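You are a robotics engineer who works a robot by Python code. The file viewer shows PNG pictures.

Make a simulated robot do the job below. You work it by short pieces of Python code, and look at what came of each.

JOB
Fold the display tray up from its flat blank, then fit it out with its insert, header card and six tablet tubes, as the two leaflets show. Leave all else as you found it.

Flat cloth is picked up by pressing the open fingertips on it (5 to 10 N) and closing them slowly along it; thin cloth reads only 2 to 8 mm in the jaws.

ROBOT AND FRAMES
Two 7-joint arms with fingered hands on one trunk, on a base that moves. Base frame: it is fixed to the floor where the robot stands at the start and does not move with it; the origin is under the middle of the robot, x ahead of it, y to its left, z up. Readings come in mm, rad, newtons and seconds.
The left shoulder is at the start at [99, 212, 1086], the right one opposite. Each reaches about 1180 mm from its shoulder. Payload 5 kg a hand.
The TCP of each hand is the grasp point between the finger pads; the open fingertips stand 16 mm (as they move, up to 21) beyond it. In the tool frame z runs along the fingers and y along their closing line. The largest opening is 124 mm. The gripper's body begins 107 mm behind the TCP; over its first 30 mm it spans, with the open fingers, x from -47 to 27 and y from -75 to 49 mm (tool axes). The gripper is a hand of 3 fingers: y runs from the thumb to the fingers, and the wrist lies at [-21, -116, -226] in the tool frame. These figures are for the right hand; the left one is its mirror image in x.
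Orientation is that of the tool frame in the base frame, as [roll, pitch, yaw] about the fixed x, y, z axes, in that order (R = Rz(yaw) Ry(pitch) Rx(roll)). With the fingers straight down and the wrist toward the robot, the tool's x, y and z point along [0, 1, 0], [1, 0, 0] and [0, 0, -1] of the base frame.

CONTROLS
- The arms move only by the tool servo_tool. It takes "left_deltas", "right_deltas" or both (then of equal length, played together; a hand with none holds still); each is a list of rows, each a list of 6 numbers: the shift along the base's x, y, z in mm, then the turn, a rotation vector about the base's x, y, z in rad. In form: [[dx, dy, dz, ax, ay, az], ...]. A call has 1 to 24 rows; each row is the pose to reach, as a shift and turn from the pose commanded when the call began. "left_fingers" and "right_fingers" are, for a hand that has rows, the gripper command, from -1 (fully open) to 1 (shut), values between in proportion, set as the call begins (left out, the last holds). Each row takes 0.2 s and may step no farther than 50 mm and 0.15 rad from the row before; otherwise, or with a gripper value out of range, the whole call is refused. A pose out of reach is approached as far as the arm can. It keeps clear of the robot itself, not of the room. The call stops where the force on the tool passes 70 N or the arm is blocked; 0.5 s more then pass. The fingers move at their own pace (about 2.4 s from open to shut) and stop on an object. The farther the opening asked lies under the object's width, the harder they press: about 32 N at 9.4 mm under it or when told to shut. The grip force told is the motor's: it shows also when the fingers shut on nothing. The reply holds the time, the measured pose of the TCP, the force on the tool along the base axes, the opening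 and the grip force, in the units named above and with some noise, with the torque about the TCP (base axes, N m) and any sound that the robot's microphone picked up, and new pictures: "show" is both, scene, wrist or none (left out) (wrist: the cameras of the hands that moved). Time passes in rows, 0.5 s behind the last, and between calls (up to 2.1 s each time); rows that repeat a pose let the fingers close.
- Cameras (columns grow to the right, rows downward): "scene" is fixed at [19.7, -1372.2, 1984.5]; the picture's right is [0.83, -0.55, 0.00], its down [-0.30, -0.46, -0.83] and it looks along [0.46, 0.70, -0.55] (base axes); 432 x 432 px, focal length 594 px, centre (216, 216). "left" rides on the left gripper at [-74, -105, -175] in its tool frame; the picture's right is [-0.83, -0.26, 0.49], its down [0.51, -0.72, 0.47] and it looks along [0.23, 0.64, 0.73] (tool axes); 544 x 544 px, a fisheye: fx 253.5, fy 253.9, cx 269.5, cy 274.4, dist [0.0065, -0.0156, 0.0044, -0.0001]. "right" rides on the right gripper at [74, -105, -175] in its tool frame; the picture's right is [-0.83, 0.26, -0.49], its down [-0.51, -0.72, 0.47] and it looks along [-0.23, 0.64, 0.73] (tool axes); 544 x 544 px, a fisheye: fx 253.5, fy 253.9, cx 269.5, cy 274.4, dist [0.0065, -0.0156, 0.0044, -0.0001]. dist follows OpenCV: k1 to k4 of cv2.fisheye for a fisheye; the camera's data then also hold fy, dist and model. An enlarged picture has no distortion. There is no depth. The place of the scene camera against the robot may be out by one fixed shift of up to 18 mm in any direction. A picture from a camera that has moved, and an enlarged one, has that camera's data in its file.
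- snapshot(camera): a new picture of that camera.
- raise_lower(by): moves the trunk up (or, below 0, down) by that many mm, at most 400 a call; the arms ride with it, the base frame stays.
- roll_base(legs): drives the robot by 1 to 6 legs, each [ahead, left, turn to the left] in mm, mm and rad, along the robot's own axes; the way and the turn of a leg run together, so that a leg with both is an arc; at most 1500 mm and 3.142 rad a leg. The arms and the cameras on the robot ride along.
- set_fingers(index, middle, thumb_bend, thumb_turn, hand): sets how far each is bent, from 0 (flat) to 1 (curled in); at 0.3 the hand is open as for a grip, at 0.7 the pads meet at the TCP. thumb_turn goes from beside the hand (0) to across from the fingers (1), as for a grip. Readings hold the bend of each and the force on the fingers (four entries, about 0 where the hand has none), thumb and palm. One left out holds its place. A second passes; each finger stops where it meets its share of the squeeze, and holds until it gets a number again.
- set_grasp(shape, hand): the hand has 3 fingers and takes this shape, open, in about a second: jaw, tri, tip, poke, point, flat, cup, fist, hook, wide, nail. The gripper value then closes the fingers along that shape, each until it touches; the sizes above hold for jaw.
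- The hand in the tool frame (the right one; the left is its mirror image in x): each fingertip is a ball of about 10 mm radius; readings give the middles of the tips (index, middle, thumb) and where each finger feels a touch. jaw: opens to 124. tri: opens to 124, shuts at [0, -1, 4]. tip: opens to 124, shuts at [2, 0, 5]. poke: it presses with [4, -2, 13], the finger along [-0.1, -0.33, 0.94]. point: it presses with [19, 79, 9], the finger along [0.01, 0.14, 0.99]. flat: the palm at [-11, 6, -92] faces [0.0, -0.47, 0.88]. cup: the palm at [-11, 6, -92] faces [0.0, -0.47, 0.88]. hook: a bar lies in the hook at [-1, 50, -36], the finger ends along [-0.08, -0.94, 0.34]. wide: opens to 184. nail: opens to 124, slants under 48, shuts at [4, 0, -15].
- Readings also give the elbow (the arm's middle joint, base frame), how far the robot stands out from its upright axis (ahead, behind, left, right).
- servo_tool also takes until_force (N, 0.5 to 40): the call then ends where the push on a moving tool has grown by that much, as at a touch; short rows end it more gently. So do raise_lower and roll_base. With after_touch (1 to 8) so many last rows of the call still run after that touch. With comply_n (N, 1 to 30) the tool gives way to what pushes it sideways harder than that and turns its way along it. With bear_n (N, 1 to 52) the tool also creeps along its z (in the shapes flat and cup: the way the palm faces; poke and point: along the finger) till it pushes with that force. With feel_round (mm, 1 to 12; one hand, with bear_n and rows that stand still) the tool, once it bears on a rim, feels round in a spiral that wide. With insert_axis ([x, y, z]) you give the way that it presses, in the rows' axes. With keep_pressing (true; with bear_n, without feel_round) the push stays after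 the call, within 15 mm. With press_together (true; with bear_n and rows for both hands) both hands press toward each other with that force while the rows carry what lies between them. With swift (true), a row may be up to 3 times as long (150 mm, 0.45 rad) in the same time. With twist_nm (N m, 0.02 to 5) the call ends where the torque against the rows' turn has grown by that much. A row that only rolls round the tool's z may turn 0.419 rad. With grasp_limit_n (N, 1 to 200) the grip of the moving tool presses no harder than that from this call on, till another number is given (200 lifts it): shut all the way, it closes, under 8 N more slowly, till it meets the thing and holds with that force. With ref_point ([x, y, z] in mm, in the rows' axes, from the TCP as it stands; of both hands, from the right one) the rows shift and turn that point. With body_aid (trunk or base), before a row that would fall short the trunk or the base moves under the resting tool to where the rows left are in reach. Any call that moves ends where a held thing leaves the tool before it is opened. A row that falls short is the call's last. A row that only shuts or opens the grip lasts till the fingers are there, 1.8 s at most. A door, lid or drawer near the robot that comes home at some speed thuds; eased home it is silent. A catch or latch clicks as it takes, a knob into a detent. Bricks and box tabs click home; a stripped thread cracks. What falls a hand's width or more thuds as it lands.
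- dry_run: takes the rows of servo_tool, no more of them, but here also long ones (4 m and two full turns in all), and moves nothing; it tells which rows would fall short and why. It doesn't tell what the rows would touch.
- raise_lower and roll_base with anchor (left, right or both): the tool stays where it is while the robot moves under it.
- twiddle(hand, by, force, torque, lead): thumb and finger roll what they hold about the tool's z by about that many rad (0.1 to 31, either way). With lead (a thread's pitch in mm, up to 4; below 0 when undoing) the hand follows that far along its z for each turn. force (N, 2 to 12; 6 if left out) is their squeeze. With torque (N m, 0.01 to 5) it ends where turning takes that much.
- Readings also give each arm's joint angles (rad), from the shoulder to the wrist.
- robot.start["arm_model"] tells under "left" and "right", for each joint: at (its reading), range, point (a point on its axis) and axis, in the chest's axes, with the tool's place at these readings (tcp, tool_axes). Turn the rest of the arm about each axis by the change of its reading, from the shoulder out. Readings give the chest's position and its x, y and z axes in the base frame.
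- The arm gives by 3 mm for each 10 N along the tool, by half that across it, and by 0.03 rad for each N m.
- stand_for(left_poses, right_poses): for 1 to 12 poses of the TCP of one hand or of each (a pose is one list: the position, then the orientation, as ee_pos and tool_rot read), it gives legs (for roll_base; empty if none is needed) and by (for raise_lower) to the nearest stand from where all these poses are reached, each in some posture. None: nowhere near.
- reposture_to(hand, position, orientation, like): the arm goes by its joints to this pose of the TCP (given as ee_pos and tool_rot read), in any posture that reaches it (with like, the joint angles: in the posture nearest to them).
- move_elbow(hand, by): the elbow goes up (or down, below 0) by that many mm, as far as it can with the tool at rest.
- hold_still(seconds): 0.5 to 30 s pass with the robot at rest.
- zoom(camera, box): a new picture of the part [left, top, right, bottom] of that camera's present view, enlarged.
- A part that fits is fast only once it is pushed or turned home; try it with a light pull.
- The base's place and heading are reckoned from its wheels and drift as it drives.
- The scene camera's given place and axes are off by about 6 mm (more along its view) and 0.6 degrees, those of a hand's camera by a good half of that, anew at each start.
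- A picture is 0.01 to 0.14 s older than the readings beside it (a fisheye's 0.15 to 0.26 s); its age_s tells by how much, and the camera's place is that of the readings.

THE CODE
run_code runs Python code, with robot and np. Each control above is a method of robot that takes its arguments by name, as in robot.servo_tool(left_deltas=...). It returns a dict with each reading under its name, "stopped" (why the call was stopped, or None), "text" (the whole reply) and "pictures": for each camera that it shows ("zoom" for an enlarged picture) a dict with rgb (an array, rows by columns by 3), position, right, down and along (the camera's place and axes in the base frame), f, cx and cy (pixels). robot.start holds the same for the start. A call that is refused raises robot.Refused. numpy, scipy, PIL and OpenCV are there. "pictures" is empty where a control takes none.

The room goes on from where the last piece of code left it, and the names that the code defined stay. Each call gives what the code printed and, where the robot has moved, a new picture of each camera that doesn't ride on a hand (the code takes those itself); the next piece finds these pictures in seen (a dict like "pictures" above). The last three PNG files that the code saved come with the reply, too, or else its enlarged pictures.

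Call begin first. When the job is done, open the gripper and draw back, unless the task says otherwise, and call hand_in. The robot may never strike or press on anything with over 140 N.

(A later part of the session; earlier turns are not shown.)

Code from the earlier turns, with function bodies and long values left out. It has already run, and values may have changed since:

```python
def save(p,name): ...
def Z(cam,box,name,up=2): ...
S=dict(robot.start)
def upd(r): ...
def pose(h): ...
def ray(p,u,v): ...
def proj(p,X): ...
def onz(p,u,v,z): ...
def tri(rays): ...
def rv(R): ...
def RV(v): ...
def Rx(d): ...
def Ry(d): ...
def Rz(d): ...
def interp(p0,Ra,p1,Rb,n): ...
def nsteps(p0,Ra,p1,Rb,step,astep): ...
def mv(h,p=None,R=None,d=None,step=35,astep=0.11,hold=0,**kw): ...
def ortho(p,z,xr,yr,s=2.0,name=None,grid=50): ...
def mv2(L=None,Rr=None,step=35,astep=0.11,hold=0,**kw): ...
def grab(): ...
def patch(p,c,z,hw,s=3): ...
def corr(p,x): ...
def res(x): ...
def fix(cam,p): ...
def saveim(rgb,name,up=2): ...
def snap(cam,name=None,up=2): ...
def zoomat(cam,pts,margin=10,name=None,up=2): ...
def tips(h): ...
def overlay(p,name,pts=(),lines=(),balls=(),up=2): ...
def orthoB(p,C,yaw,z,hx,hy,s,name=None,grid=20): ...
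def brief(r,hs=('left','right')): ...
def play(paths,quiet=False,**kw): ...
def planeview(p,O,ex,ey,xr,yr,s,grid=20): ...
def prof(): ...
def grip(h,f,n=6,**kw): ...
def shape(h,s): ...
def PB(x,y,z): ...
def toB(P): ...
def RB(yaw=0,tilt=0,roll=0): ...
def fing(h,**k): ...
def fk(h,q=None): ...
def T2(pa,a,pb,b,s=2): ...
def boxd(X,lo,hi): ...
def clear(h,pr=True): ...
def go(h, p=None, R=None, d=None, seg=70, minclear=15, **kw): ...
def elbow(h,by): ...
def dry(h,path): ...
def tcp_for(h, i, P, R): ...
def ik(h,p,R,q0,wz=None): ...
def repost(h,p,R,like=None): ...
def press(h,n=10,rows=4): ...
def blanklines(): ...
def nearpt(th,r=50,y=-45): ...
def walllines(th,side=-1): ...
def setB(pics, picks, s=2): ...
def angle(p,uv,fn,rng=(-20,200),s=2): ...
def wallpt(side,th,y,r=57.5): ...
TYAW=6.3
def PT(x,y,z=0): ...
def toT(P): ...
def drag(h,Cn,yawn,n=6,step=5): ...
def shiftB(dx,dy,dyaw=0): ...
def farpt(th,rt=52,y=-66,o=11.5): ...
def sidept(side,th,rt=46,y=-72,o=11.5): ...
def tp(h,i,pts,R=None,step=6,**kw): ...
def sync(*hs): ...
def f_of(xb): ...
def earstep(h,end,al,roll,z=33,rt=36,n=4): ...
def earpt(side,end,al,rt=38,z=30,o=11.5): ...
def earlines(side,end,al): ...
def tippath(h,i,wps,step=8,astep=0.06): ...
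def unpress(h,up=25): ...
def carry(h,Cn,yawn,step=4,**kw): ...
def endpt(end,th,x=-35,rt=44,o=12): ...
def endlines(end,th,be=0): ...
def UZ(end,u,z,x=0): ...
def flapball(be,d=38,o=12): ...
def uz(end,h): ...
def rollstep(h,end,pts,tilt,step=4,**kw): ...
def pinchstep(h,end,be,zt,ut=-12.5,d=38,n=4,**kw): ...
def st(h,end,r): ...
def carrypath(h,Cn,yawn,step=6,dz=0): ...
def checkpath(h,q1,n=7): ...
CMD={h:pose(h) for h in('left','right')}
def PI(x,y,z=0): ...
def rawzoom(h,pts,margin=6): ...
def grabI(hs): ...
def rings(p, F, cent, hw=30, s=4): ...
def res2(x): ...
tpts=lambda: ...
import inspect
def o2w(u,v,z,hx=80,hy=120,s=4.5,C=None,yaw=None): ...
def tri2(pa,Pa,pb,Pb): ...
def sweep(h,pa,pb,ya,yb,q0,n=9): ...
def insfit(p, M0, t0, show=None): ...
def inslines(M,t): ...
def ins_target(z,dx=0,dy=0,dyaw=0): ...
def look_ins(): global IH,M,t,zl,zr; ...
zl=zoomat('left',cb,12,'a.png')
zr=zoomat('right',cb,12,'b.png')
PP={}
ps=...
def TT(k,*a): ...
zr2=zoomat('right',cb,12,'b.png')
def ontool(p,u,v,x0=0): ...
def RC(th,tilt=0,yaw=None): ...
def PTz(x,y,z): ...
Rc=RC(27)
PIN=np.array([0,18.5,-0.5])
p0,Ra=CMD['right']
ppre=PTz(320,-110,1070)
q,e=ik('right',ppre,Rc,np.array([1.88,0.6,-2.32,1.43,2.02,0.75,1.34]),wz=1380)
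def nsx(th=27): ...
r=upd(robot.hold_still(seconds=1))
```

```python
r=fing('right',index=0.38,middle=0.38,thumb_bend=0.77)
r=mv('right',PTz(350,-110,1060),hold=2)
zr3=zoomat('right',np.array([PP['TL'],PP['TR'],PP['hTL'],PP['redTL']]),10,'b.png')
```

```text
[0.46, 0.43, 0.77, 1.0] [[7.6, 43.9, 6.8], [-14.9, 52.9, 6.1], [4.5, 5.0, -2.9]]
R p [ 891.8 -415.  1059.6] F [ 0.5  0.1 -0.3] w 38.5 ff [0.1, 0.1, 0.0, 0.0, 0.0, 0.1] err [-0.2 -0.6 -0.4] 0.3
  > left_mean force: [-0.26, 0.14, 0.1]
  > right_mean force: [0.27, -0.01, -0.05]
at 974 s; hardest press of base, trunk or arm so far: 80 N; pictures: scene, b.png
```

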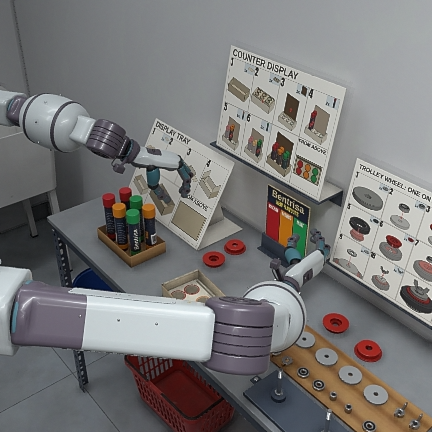

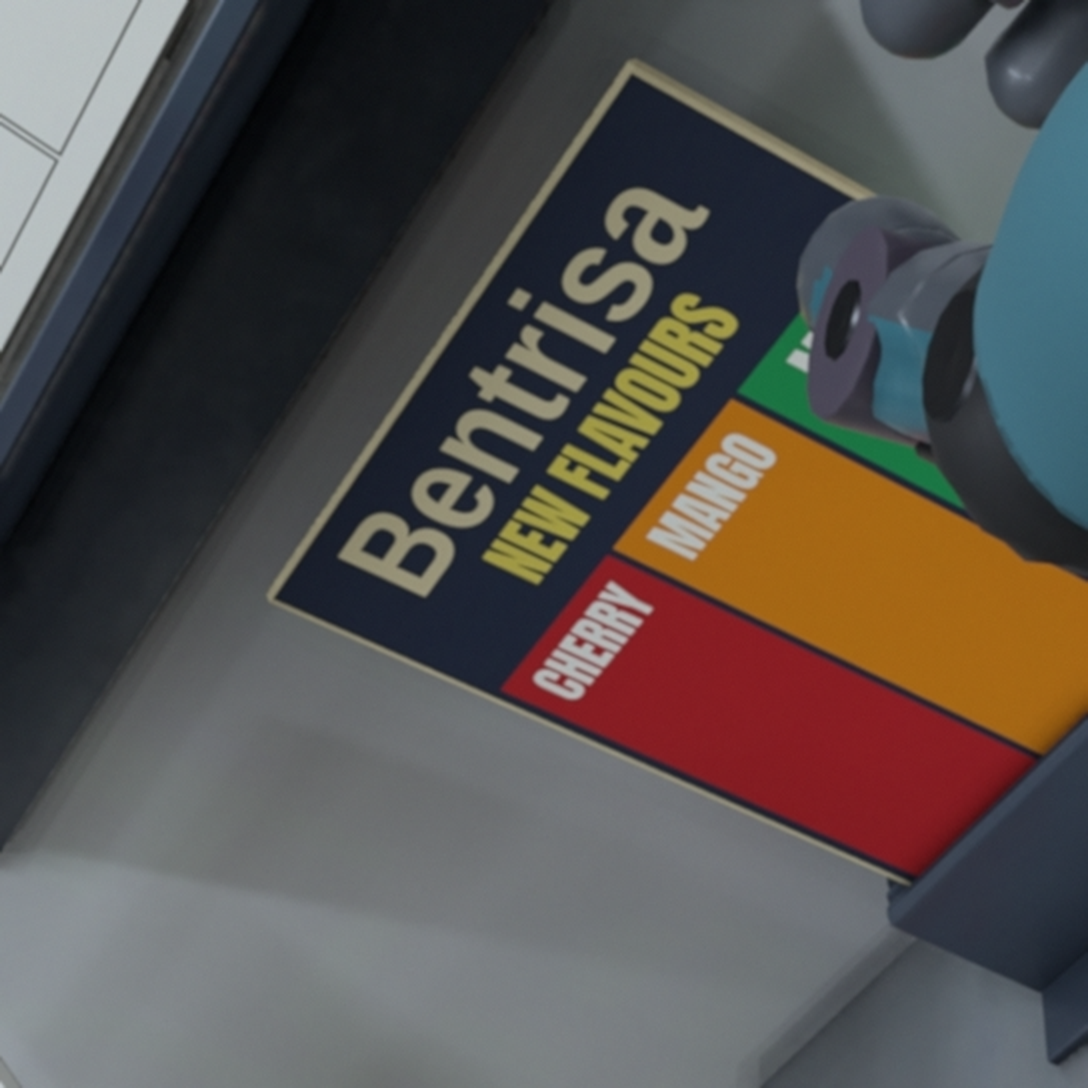

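```python
views=[zl,zr,zr2,zr3]
obs={'TL':[(291,647),(449,323),(499,285),(268,601)],'TR':[(591,378),(779,577),(811,473),(630,62)],
 'red':[(380,740),(389,459),(437,408),(502,690)],'ro':[(470,662),(485,535),(525,469),(612,551)],'og':[(558,579),(585,612),(621,531),(736,396)],'roB':[(591,841),(360,750),(390,706),(1038,754)]}
for k,v in obs.items():
    for sel in ([1,2,3],[0,1,2,3]):
        X,e=tri([ray(views[i],v[i][0]/2,v[i][1]/2) for i in sel]); print(k,sel,toT(X).round(1)[:2],X[2].round(1),np.round(e,1))
```

```text
TL [1, 2, 3] [447.8  95.8] 1094.2 [0.5 1.4 1.2]
TL [0, 1, 2, 3] [452.3  99.8] 1093.3 [1.7 1.6 2.3 0.5]
TR [1, 2, 3] [447.1 -71.5] 1095.0 [1.  1.4 1.2]
TR [0, 1, 2, 3] [452.  -69.2] 1093.7 [3.  1.3 2.8 0.9]
red [1, 2, 3] [448.2  91.3] 1035.3 [1.2 1.5 1.1]
red [0, 1, 2, 3] [452.   94.6] 1034.2 [1.  1.8 2.  0.4]
ro [1, 2, 3] [449.3  39.6] 1034.7 [1.2 1.1 1. ]
ro [0, 1, 2, 3] [452.4  41.9] 1033.4 [1.9 1.5 1.8 0.9]
og [1, 2, 3] [448.4 -14.1] 1035.3 [1.  1.2 1. ]
og [0, 1, 2, 3] [452.1 -11.9] 1034.0 [1.7 1.4 2.  0.6]
roB [1, 2, 3] [451.   38.7] 916.8 [0.8 1.  0.7]
roB [0, 1, 2, 3] [454.2  41.3] 914.2 [2.4 0.8 2.3 0.4]
at 974 s; hardest press of base, trunk or arm so far: 80 N; pictures: none, as the robot has not moved
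```

```python
PIN=np.array([0,17.1,0.5])
def pin(x,y,z,R=None):
    R=Rc if R is None else R
    return PTz(x,y,z)-R@PIN,R
def tipsT(h='right'):
    a=toT(tips(h)); a[:,2]+=863.8; return a.round(1).tolist()
r=fing('right',index=0.32,middle=0.32,thumb_bend=0.77)
r=mv('right',*pin(372,-68,1055),step=12,hold=1); print(tipsT()); clear('right')
zoomat('right',np.vstack([tips('right'),PP['TR']]),25,'b.png'); zoomat('left',np.vstack([tips('right'),PP['TR'],PTz(410,-190,1050)]),15,'a.png');
```

```text
[0.35, 0.32, 0.79, 1.0] [[8.4, 62.1, 6.3], [-15.2, 68.5, 5.5], [4.0, 6.2, -3.0]]
R p [ 891.7 -364.1 1055.1] F [-0.4  0.   0.6] w 48.2 ff [0.1, 0.1, 0.0, 0.1, 0.1, 0.0] err [-1.3  0.6  0.1] 0.3
[[418.9, -87.1, 1063.5], [418.7, -86.2, 1039.7], [359.4, -65.5, 1059.1]]
right clear axles 57 elbow [438.9, -786.7, 1276.5] q [ 1.75  0.62 -2.09  1.45  2.05  0.65  1.17]
at 977 s; hardest press of base, trunk or arm so far: 80 N; pictures: scene, b.png, a.png
```

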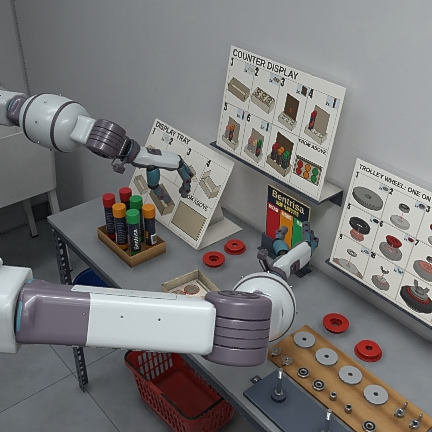

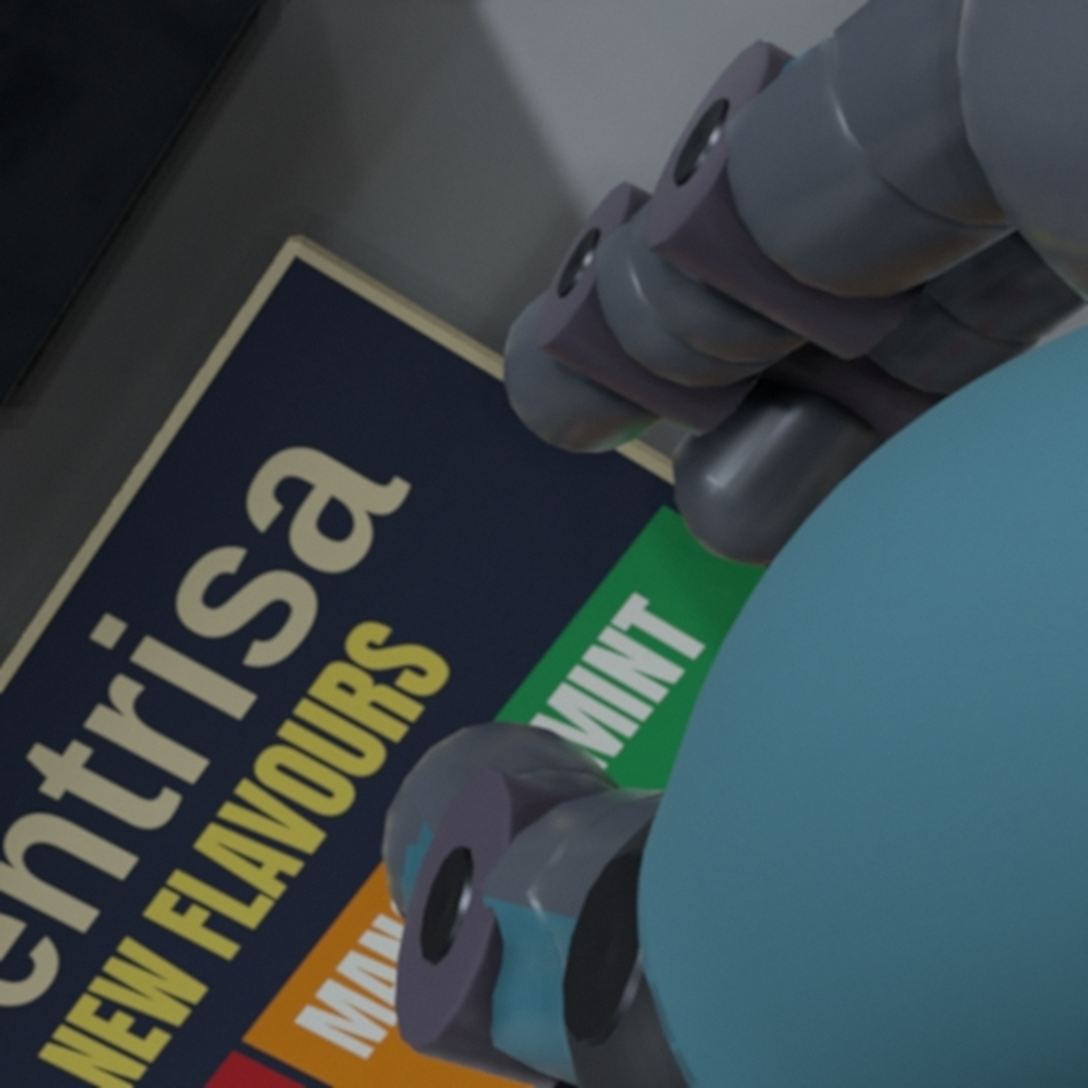

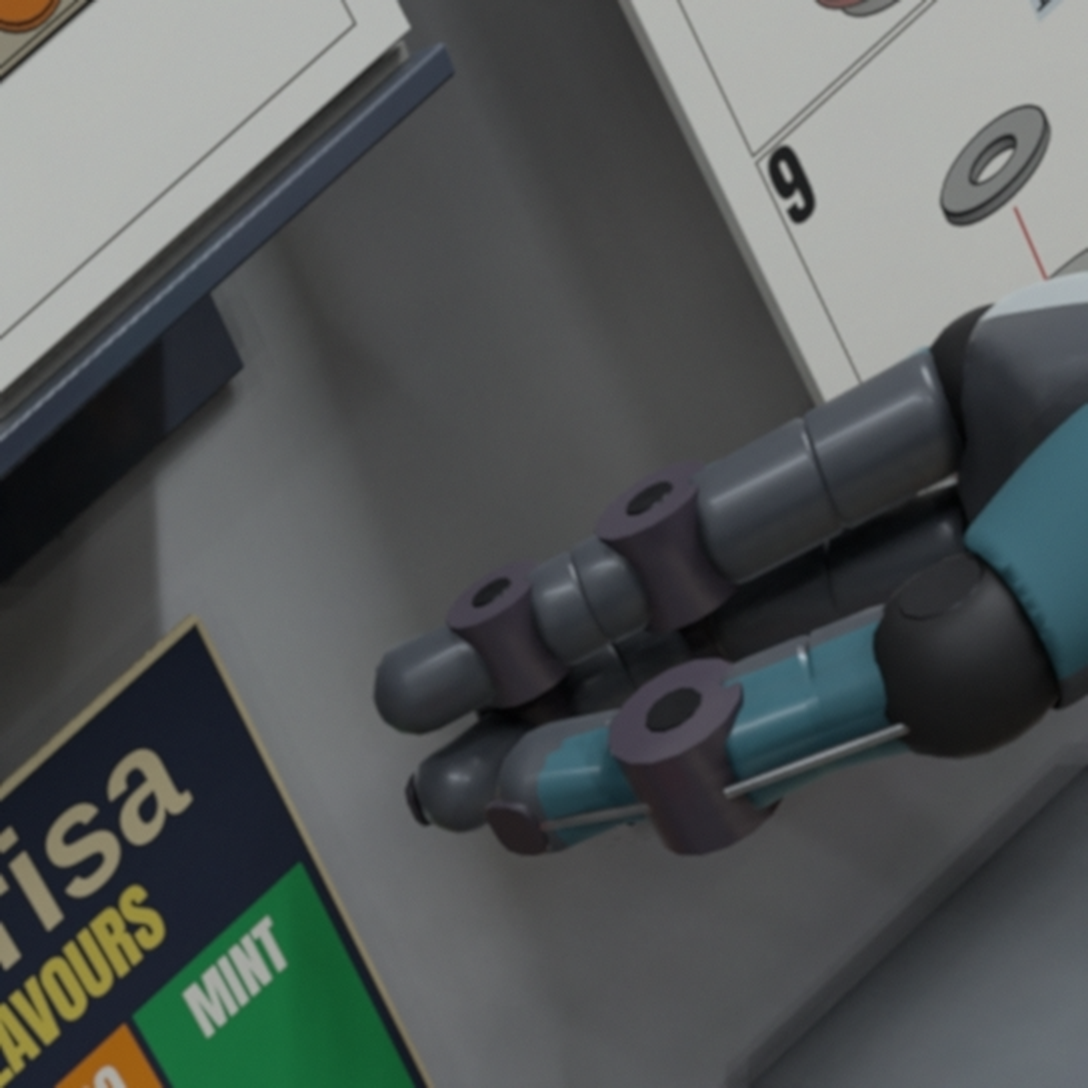

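```python
r=mv('right',*pin(428,-66,1055),step=6,until_force=2.5); print(tipsT(),S['right_finger forces'])
if not r['stopped']:
    r=mv('right',*pin(434,-53,1055),step=5,until_force=2.5); print(tipsT(),S['right_finger forces'])
    r=fing('right',index=0.44,middle=0.44)
    r=mv('right',*pin(444,-53,1055),step=4,until_force=2.5,hold=1); print(tipsT(),S['right_finger forces'])
zq=zoomat('right',np.vstack([tips('right'),PP['TR']]),25,'b.png'); zoomat('left',np.vstack([tips('right'),PP['TR'],PTz(410,-190,1050)]),15,'a.png');
```

```text
R p [ 948.3 -357.8 1054.4] F [ 0.7 -0.9 -0.8] w 47.6 ff [0.0, 0.0, 0.0, 0.0, 0.0, 0.0] err [-0.2 -1.2 -0.6] 0.3
[[475.0, -86.8, 1061.8], [475.7, -86.1, 1039.0], [416.4, -65.4, 1058.4]] [0.0, 0.0, 0.0, 0.0, 0.0, 0.0]
R p [ 952.2 -343.7 1055.1] F [-0.6  0.3  0. ] w 47.6 ff [0.0, 0.1, 0.0, 0.1, 0.0, 0.1] err [-0.8 -0.7  0.1] 0.3
[[480.4, -73.2, 1062.5], [481.1, -72.6, 1039.7], [421.8, -51.8, 1059.1]] [0.0, 0.1, 0.0, 0.1, 0.0, 0.1]
[0.34, 0.44, 0.79, 1.0] [[8.4, 66.4, 5.1], [-15.1, 50.7, 5.7], [4.0, 6.2, -3.0]]
R p [ 963.5 -341.5 1054.6] F [-0.9  0.5  1. ] w 36.6 ff [0.0, 0.0, 0.0, 0.1, 0.0, 0.0] err [ 0.5  0.4 -0.4] 0.3
[[481.4, -65.4, 1064.0], [476.8, -63.3, 1039.4], [433.3, -50.9, 1058.6]] [0.0, 0.0, 0.0, 0.1, 0.0, 0.0]
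at 983 s; hardest press of base, trunk or arm so far: 80 N; pictures: scene, b.png, a.png
```

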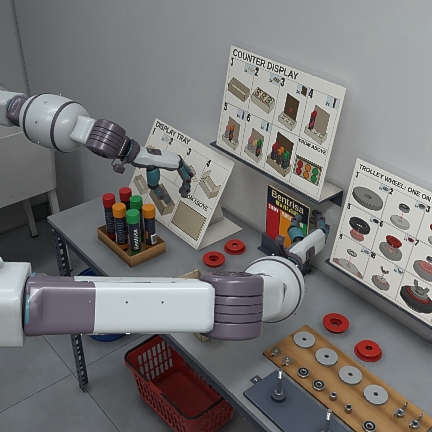

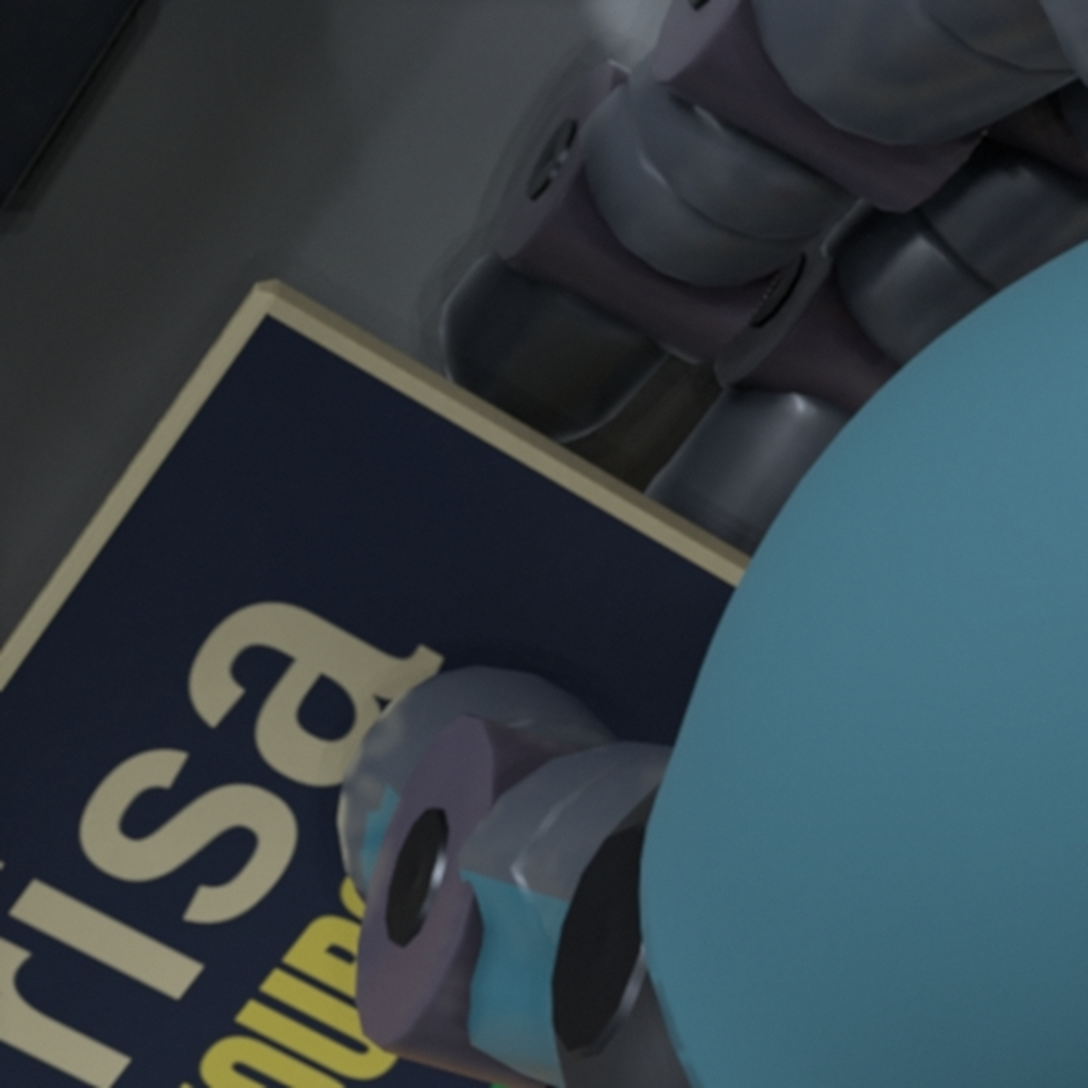

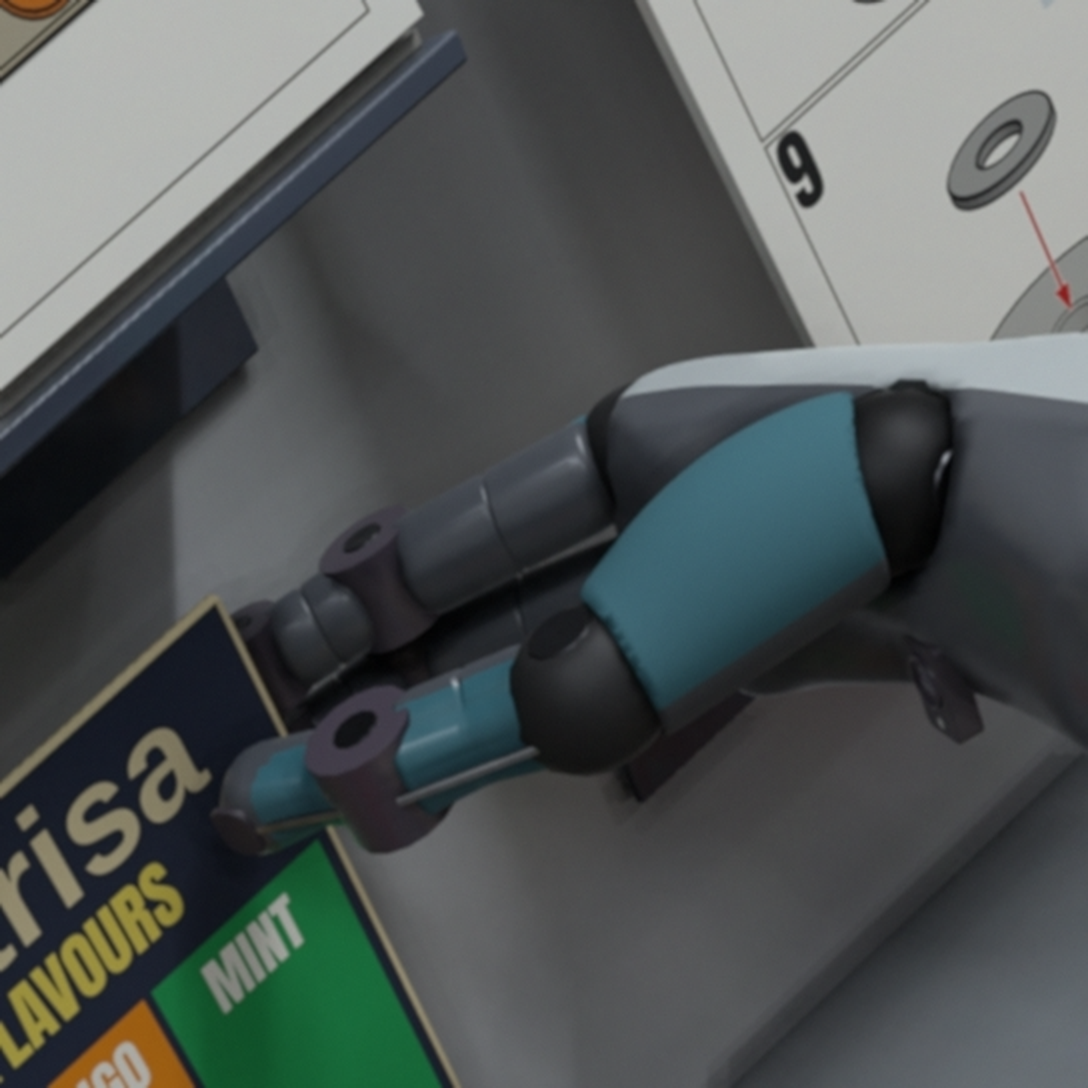

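```python
r=mv('right',*pin(452,-53,1055),step=3,until_force=2,hold=1); print(tipsT(),S['right_finger forces'])
r=fing('right',index=0.55,middle=0.55); r=upd(robot.hold_still(seconds=0.8)); print(tipsT(),S['right_finger forces'])
r=fing('right',index=0.72,middle=0.68,thumb_bend=0.85); r=upd(robot.hold_still(seconds=1.5)); print(tipsT(),nsx(),S['right_bend'],S['right_finger forces'],S['right_grasp_force'],r.get('right_touch'),S['right_ft_force'],S['right_ft_torque'])
zq=zoomat('right',np.vstack([tips('right'),PP['TR']]),25,'b.png'); zoomat('left',np.array([PP['TL'],PP['TR'],PP['bL'],PP['bR']]),15,'a.png');
```

```text
R p [ 971.4 -341.3 1056.3] F [-0.6 -0.1 -0.2] w 29.7 ff [0.0, 0.0, 0.1, 0.0, 0.1, 0.0] err [ 0.5 -0.3  1.3] 0.3
[[483.3, -64.4, 1065.3], [484.7, -64.0, 1041.1], [441.1, -51.5, 1060.3]] [0.0, 0.0, 0.1, 0.0, 0.1, 0.0]
[0.55, 0.55, 0.78, 1.0] [[8.2, 32.9, 5.2], [-15.9, 33.0, 5.1], [4.0, 6.2, -3.0]]
[[468.5, -56.3, 1064.3], [468.5, -56.3, 1040.2], [441.0, -51.4, 1060.2]] [0.1, 0.1, 0.0, 0.0, 0.0, 0.1]
[0.53, 0.54, 0.83, 1.0] [[12.0, 32.5, 7.7], [-17.6, 29.8, 9.3], [7.5, 19.7, -9.9]]
[[469.8, -54.3, 1068.2], [467.4, -52.0, 1038.5], [449.6, -64.6, 1063.5]] [[33.3, -7.4, 12.1], [30.8, -5.2, -17.6], [13.1, -17.8, 7.5]] [0.53, 0.54, 0.83, 1.0] [8.9, 5.0, 0.0, 0.0, 14.2, 0.0] 14.1 [[13.5, 31.5, -8.5], [-16.7, 22.6, 5.8], [6.4, 26.2, -5.1]] [0.7, -2.1, 2.0] [0.02, -0.08, -0.06]
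at 989 s; hardest press of base, trunk or arm so far: 80 N; pictures: scene, b.png, a.png
```

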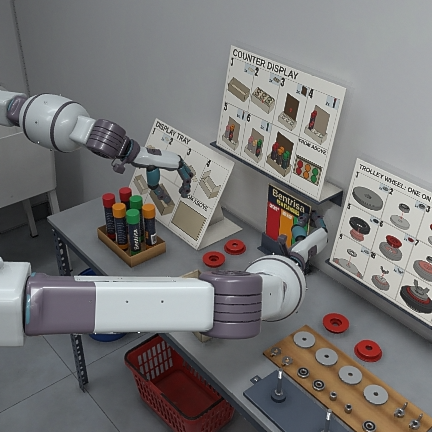

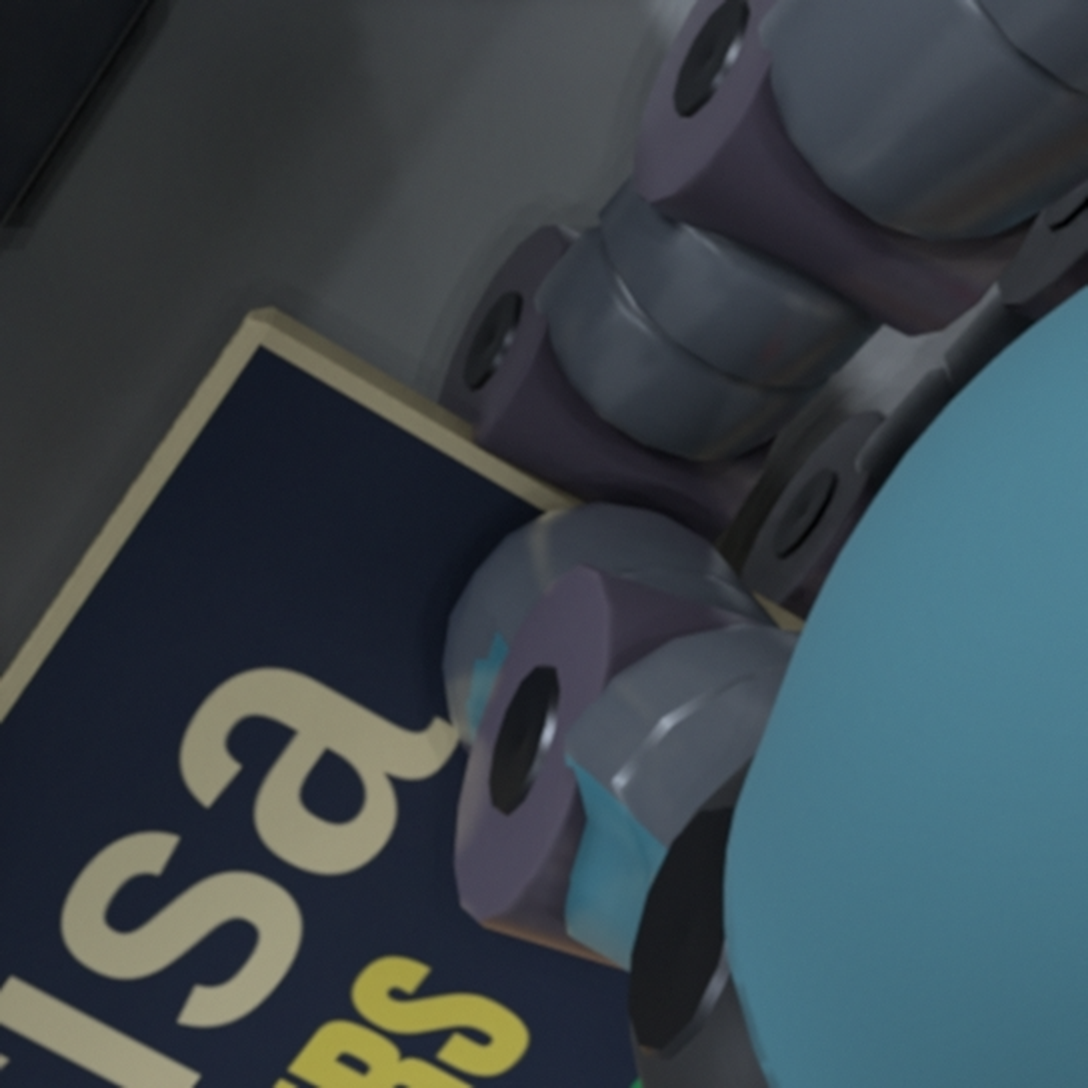

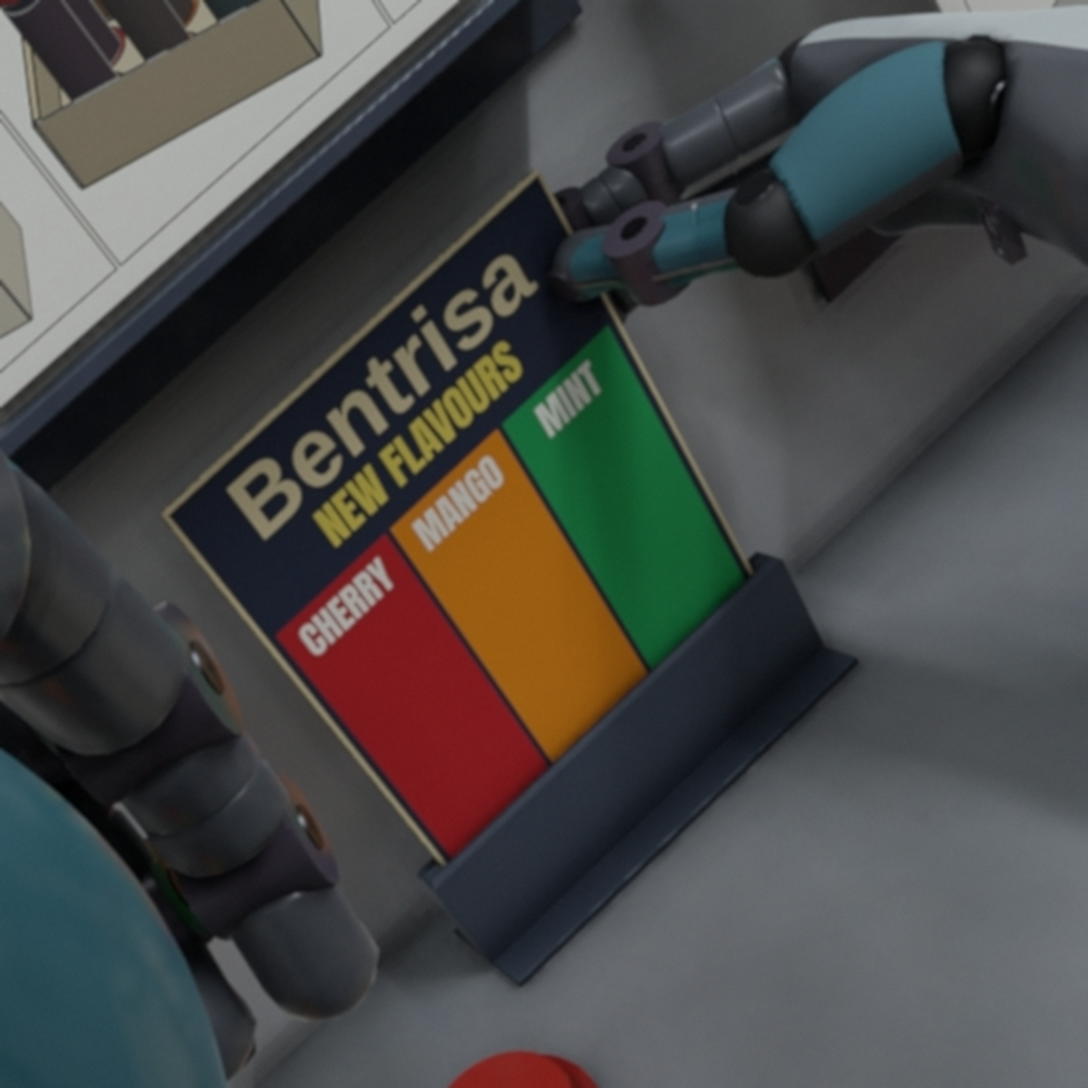

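```python
r=fing('right',index=0.48,middle=0.48,thumb_bend=0.74); r=upd(robot.hold_still(seconds=0.8)); print(tipsT(),S['right_finger forces'])
Rc=RC(22); PIN=np.array([0,16.0,0.9])
r=mv('right',*pin(455,-45,1055),step=3,astep=0.03,until_force=3,hold=1); print(tipsT(),S['right_finger forces'])
r=fing('right',thumb_bend=0.80); r=upd(robot.hold_still(seconds=0.5)); print(tipsT(),S['right_finger forces'])
r=fing('right',index=0.72,middle=0.69); r=upd(robot.hold_still(seconds=1.5)); print(tipsT(),nsx(22),S['right_bend'],S['right_finger forces'],S['right_grasp_force'],r.get('right_touch'),S['right_mean force'],S['right_ft_torque'])
zq=zoomat('right',np.vstack([tips('right'),PP['TR']]),25,'b.png'); zoomat('left',np.array([PP['TL'],PP['TR'],PP['bL'],PP['bR']]),15,'a.png');
```

```text
[0.46, 0.47, 0.75, 1.0] [[8.3, 45.8, 6.2], [-15.5, 44.3, 5.4], [1.9, -2.7, 1.0]]
[[476.8, -61.4, 1064.7], [478.6, -61.3, 1040.1], [434.7, -43.9, 1057.6]] [0.0, 0.1, 0.0, 0.0, 0.0, 0.0]
R p [ 973.  -334.  1055.2] F [ 0.2  1.5 -0.2] w 30.6 ff [0.0, 0.1, 0.1, 0.1, 0.1, 0.0] err [-0.5  0.8  0.2] 0.2
[[480.7, -50.7, 1064.3], [482.5, -50.4, 1039.7], [437.2, -37.0, 1057.1]] [0.0, 0.1, 0.1, 0.1, 0.1, 0.0]
[0.48, 0.48, 0.8, 1.0] [[9.1, 42.7, 4.6], [-15.5, 44.3, 5.4], [5.0, 11.7, -6.6]]
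[[480.7, -50.9, 1064.3], [482.4, -50.7, 1039.7], [447.7, -49.6, 1060.3]] [0.0, 0.0, 0.0, 0.0, 0.0, 0.1]
[0.58, 0.57, 0.79, 1.0] [[10.8, 27.6, 6.3], [-17.6, 26.9, 7.7], [5.1, 9.6, -5.3]]
[[466.2, -45.6, 1064.8], [465.5, -43.1, 1038.5], [447.7, -50.5, 1059.7]] [[27.3, -3.7, 10.1], [26.5, -1.1, -16.2], [8.8, -8.6, 5.0]] [0.57, 0.57, 0.78, 1.0] [3.5, 4.6, 0.0, 0.0, 8.0, 0.0] 8.4 [[11.9, 29.6, -18.7], [-15.4, 17.8, 5.8], [5.0, 18.0, -1.4]] [0.77, -2.19, 1.04] [-0.03, -0.11, -0.01]
at 996 s; hardest press of base, trunk or arm so far: 80 N; pictures: scene, b.png, a.png
```

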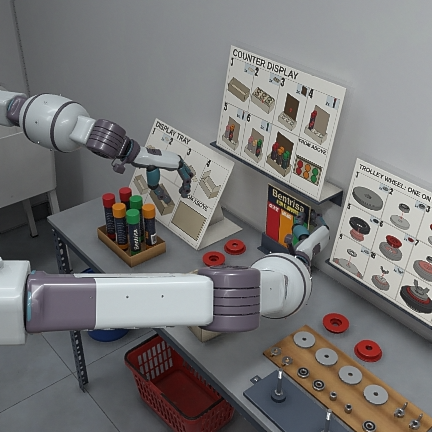

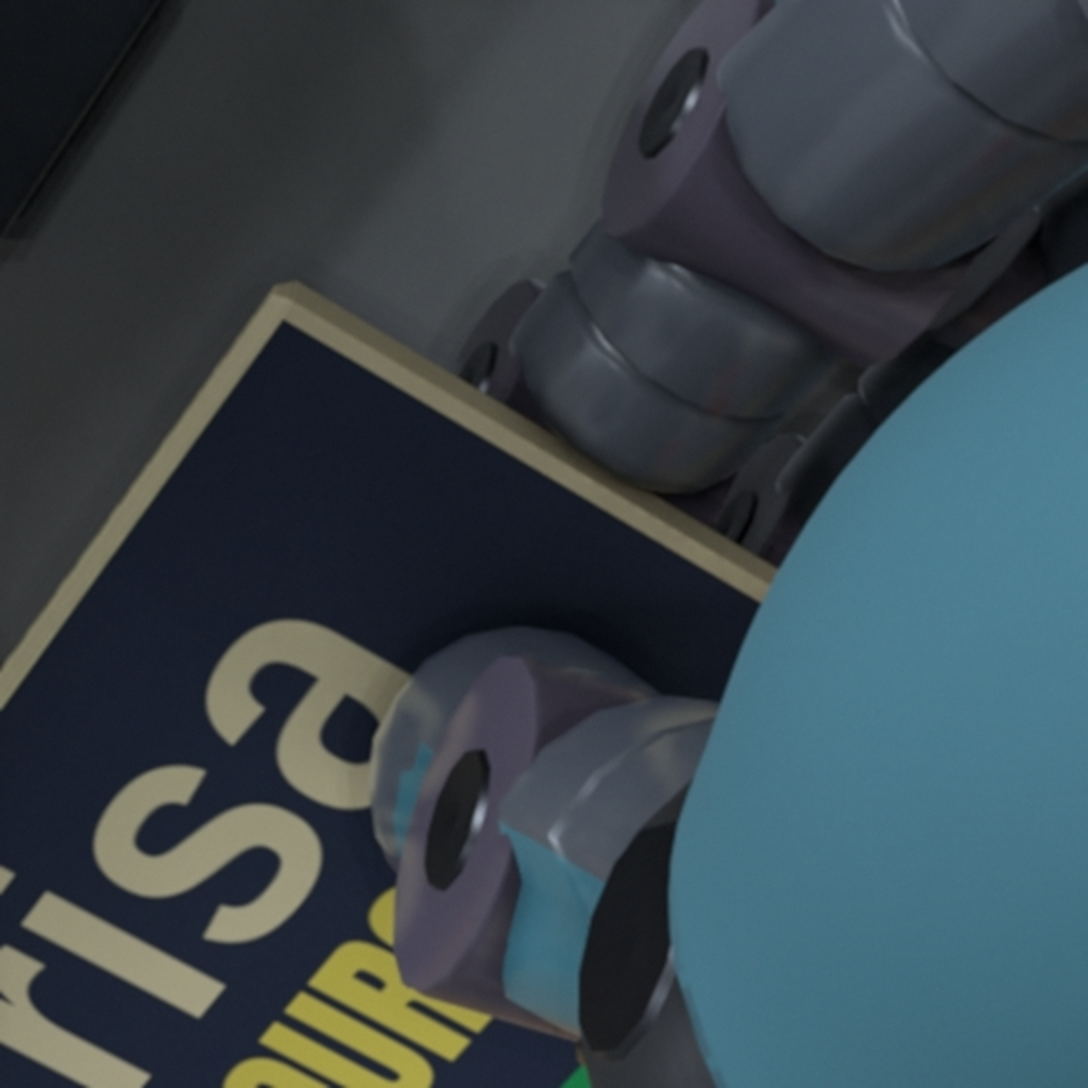

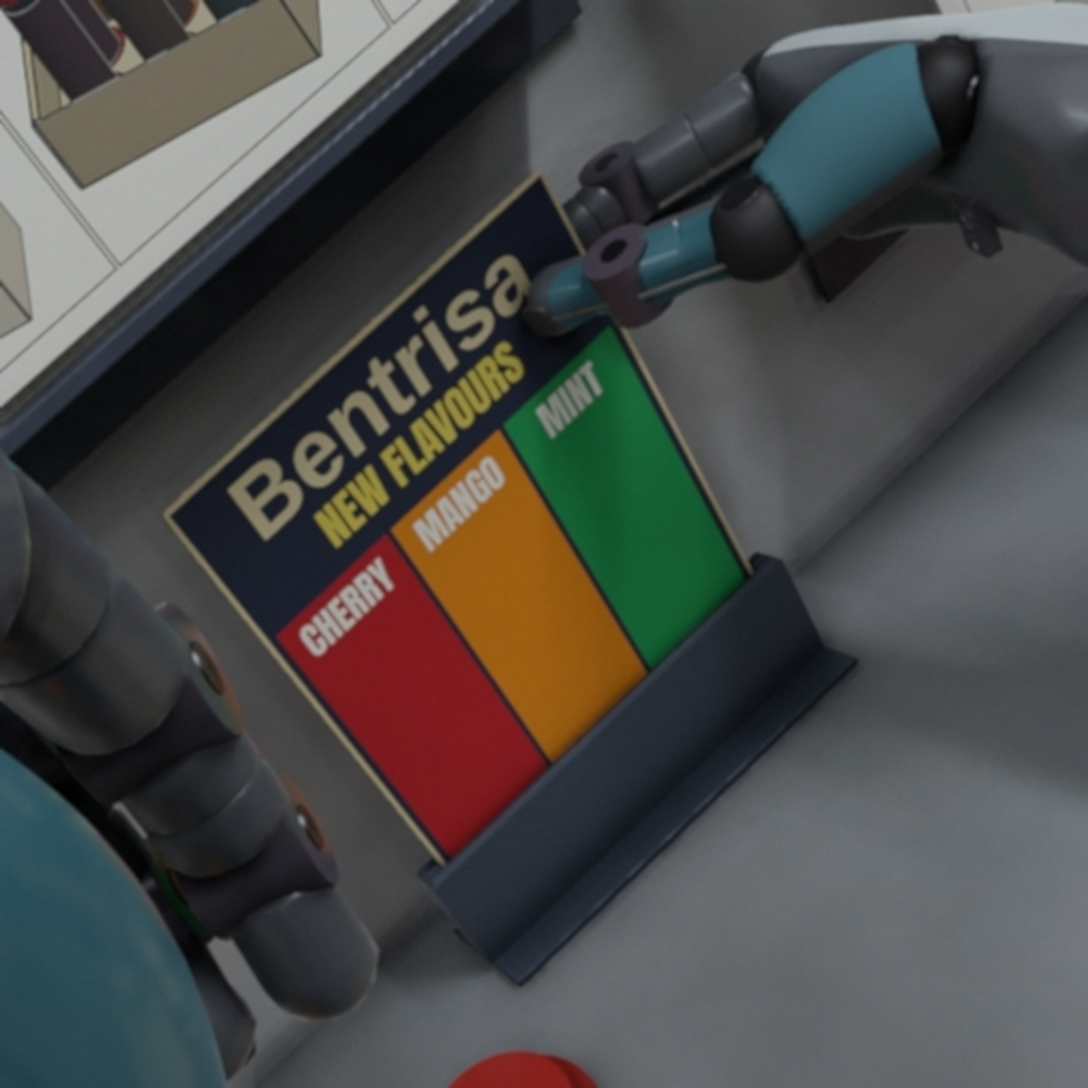

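```python
r=play({'right':[CMD['right']]*2},grasp_limit_n=36,quiet=True)
r=fing('right',index=0.76,middle=0.74); r=upd(robot.hold_still(seconds=1.0))
def gs(r): print(tipsT(),nsx(22),S['right_bend'],S['right_finger forces'],S['right_grasp_force'],r.get('right_touch'),S['right_mean force'],S['right_ft_torque'])
gs(r)
r=mv('right',d=[0,0,20],step=4,until_force=6,hold=2); gs(r)
zq=zoomat('right',np.vstack([tips('right'),PP['TR']+[0,0,20]]),25,'b.png'); zoomat('left',np.array([PP['TL'],PP['TR']+[0,0,70],PP['bL'],PP['bR']]),15,'a.png');
```

```text
[0.57, 0.59, 0.78, 1.0] [[9.5, 26.5, 7.7], [-16.9, 22.3, 8.8], [4.7, 9.2, -4.3]]
[[466.5, -44.3, 1065.7], [464.3, -41.0, 1039.8], [446.0, -49.0, 1060.8]] [[27.5, -2.8, 9.5], [25.1, 0.5, -16.4], [6.9, -7.4, 4.7]] [0.56, 0.59, 0.78, 1.0] [10.6, 10.8, 0.0, 0.0, 20.5, 0.1] 20.5 [[11.3, 26.2, -18.2], [-16.6, 15.2, 7.0], [5.4, 15.8, 0.0]] [1.25, -3.5, 2.23] [0.02, -0.2, 0.07]
R p [ 973.4 -334.7 1075.5] F [ 0.9 -0.3 -1.5] w 6.5 ff [9.0, 10.5, 0.0, 0.1, 19.3, 0.0] err [-0.1  0.1  0.5] 0.1
  > left_mean force: [0.31, -0.1, -0.3]
  > right_mean force: [0.69, 0.05, -0.8]
  > right_touch: [[10.9, 25.8, -17.4], [-16.2, 16.1, 7.3], [3.3, 16.4, -1.3]]
[[467.1, -42.4, 1085.0], [464.9, -39.1, 1059.1], [446.7, -47.2, 1080.3]] [[27.5, -2.8, 9.5], [25.1, 0.5, -16.4], [7.0, -7.5, 4.8]] [0.56, 0.59, 0.77, 1.0] [9.0, 10.5, 0.0, 0.1, 19.3, 0.0] 19.4 [[10.9, 25.8, -17.4], [-16.2, 16.1, 7.3], [3.3, 16.4, -1.3]] [0.69, 0.05, -0.8] [-0.01, -0.12, 0.12]
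at 1000 s; hardest press of base, trunk or arm so far: 80 N; pictures: scene, b.png, a.png
```

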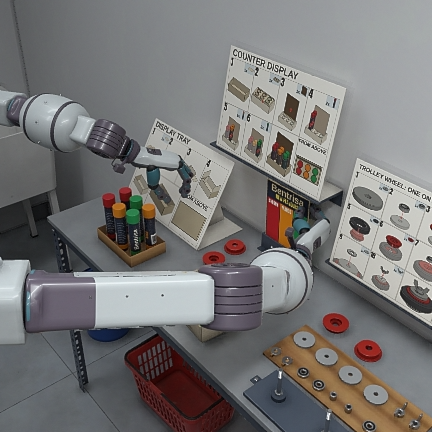

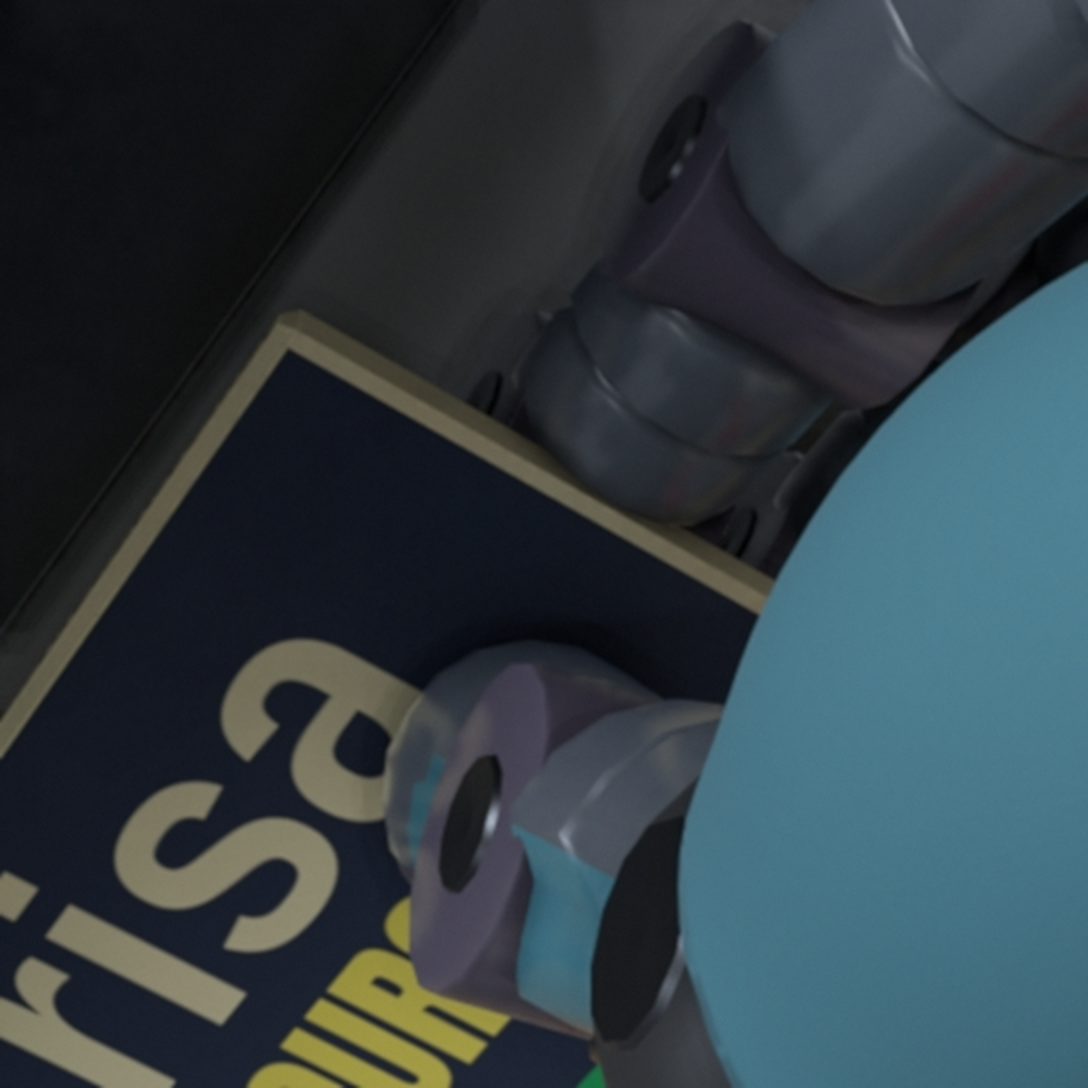

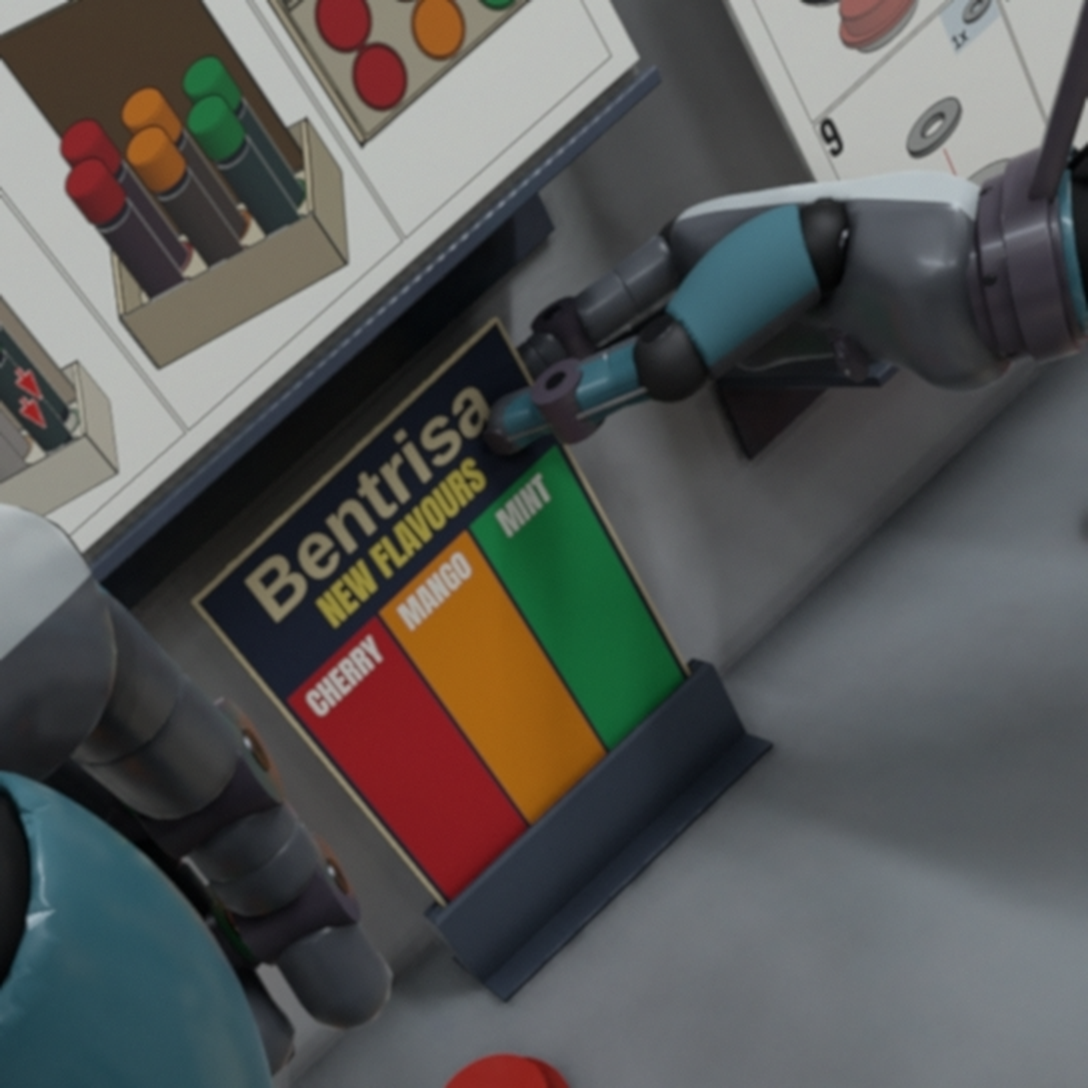

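```python
def meantq(n=4):
    T=[]
    for i in range(n):
        r=upd(robot.hold_still(seconds=0.5)); T.append(S['right_ft_torque'])
    print('tq',np.mean(T,0).round(3)); return r
r=fing('right',middle=0.61); r=meantq(); gs(r)
```

```text
[0.57, 0.6, 0.77, 1.0] [[8.9, 24.8, 7.8], [-15.8, 24.6, 4.6], [3.9, 8.2, -5.0]]
tq [-0.01 -0.12  0.1 ]
[[465.2, -40.4, 1084.1], [462.7, -43.7, 1060.4], [445.7, -47.5, 1080.1]] [[25.5, -0.8, 8.7], [22.9, -4.2, -14.9], [6.0, -7.9, 4.8]] [0.58, 0.61, 0.75, 1.0] [7.9, 9.0, 0.0, 0.1, 16.1, 0.1] 16.4 [[9.9, 25.4, -18.9], [-14.8, 17.0, 2.4], [5.4, 15.6, -2.1]] [0.7, -0.13, -0.74] [0.01, -0.13, 0.11]
at 1004 s; hardest press of base, trunk or arm so far: 80 N; pictures: scene
```

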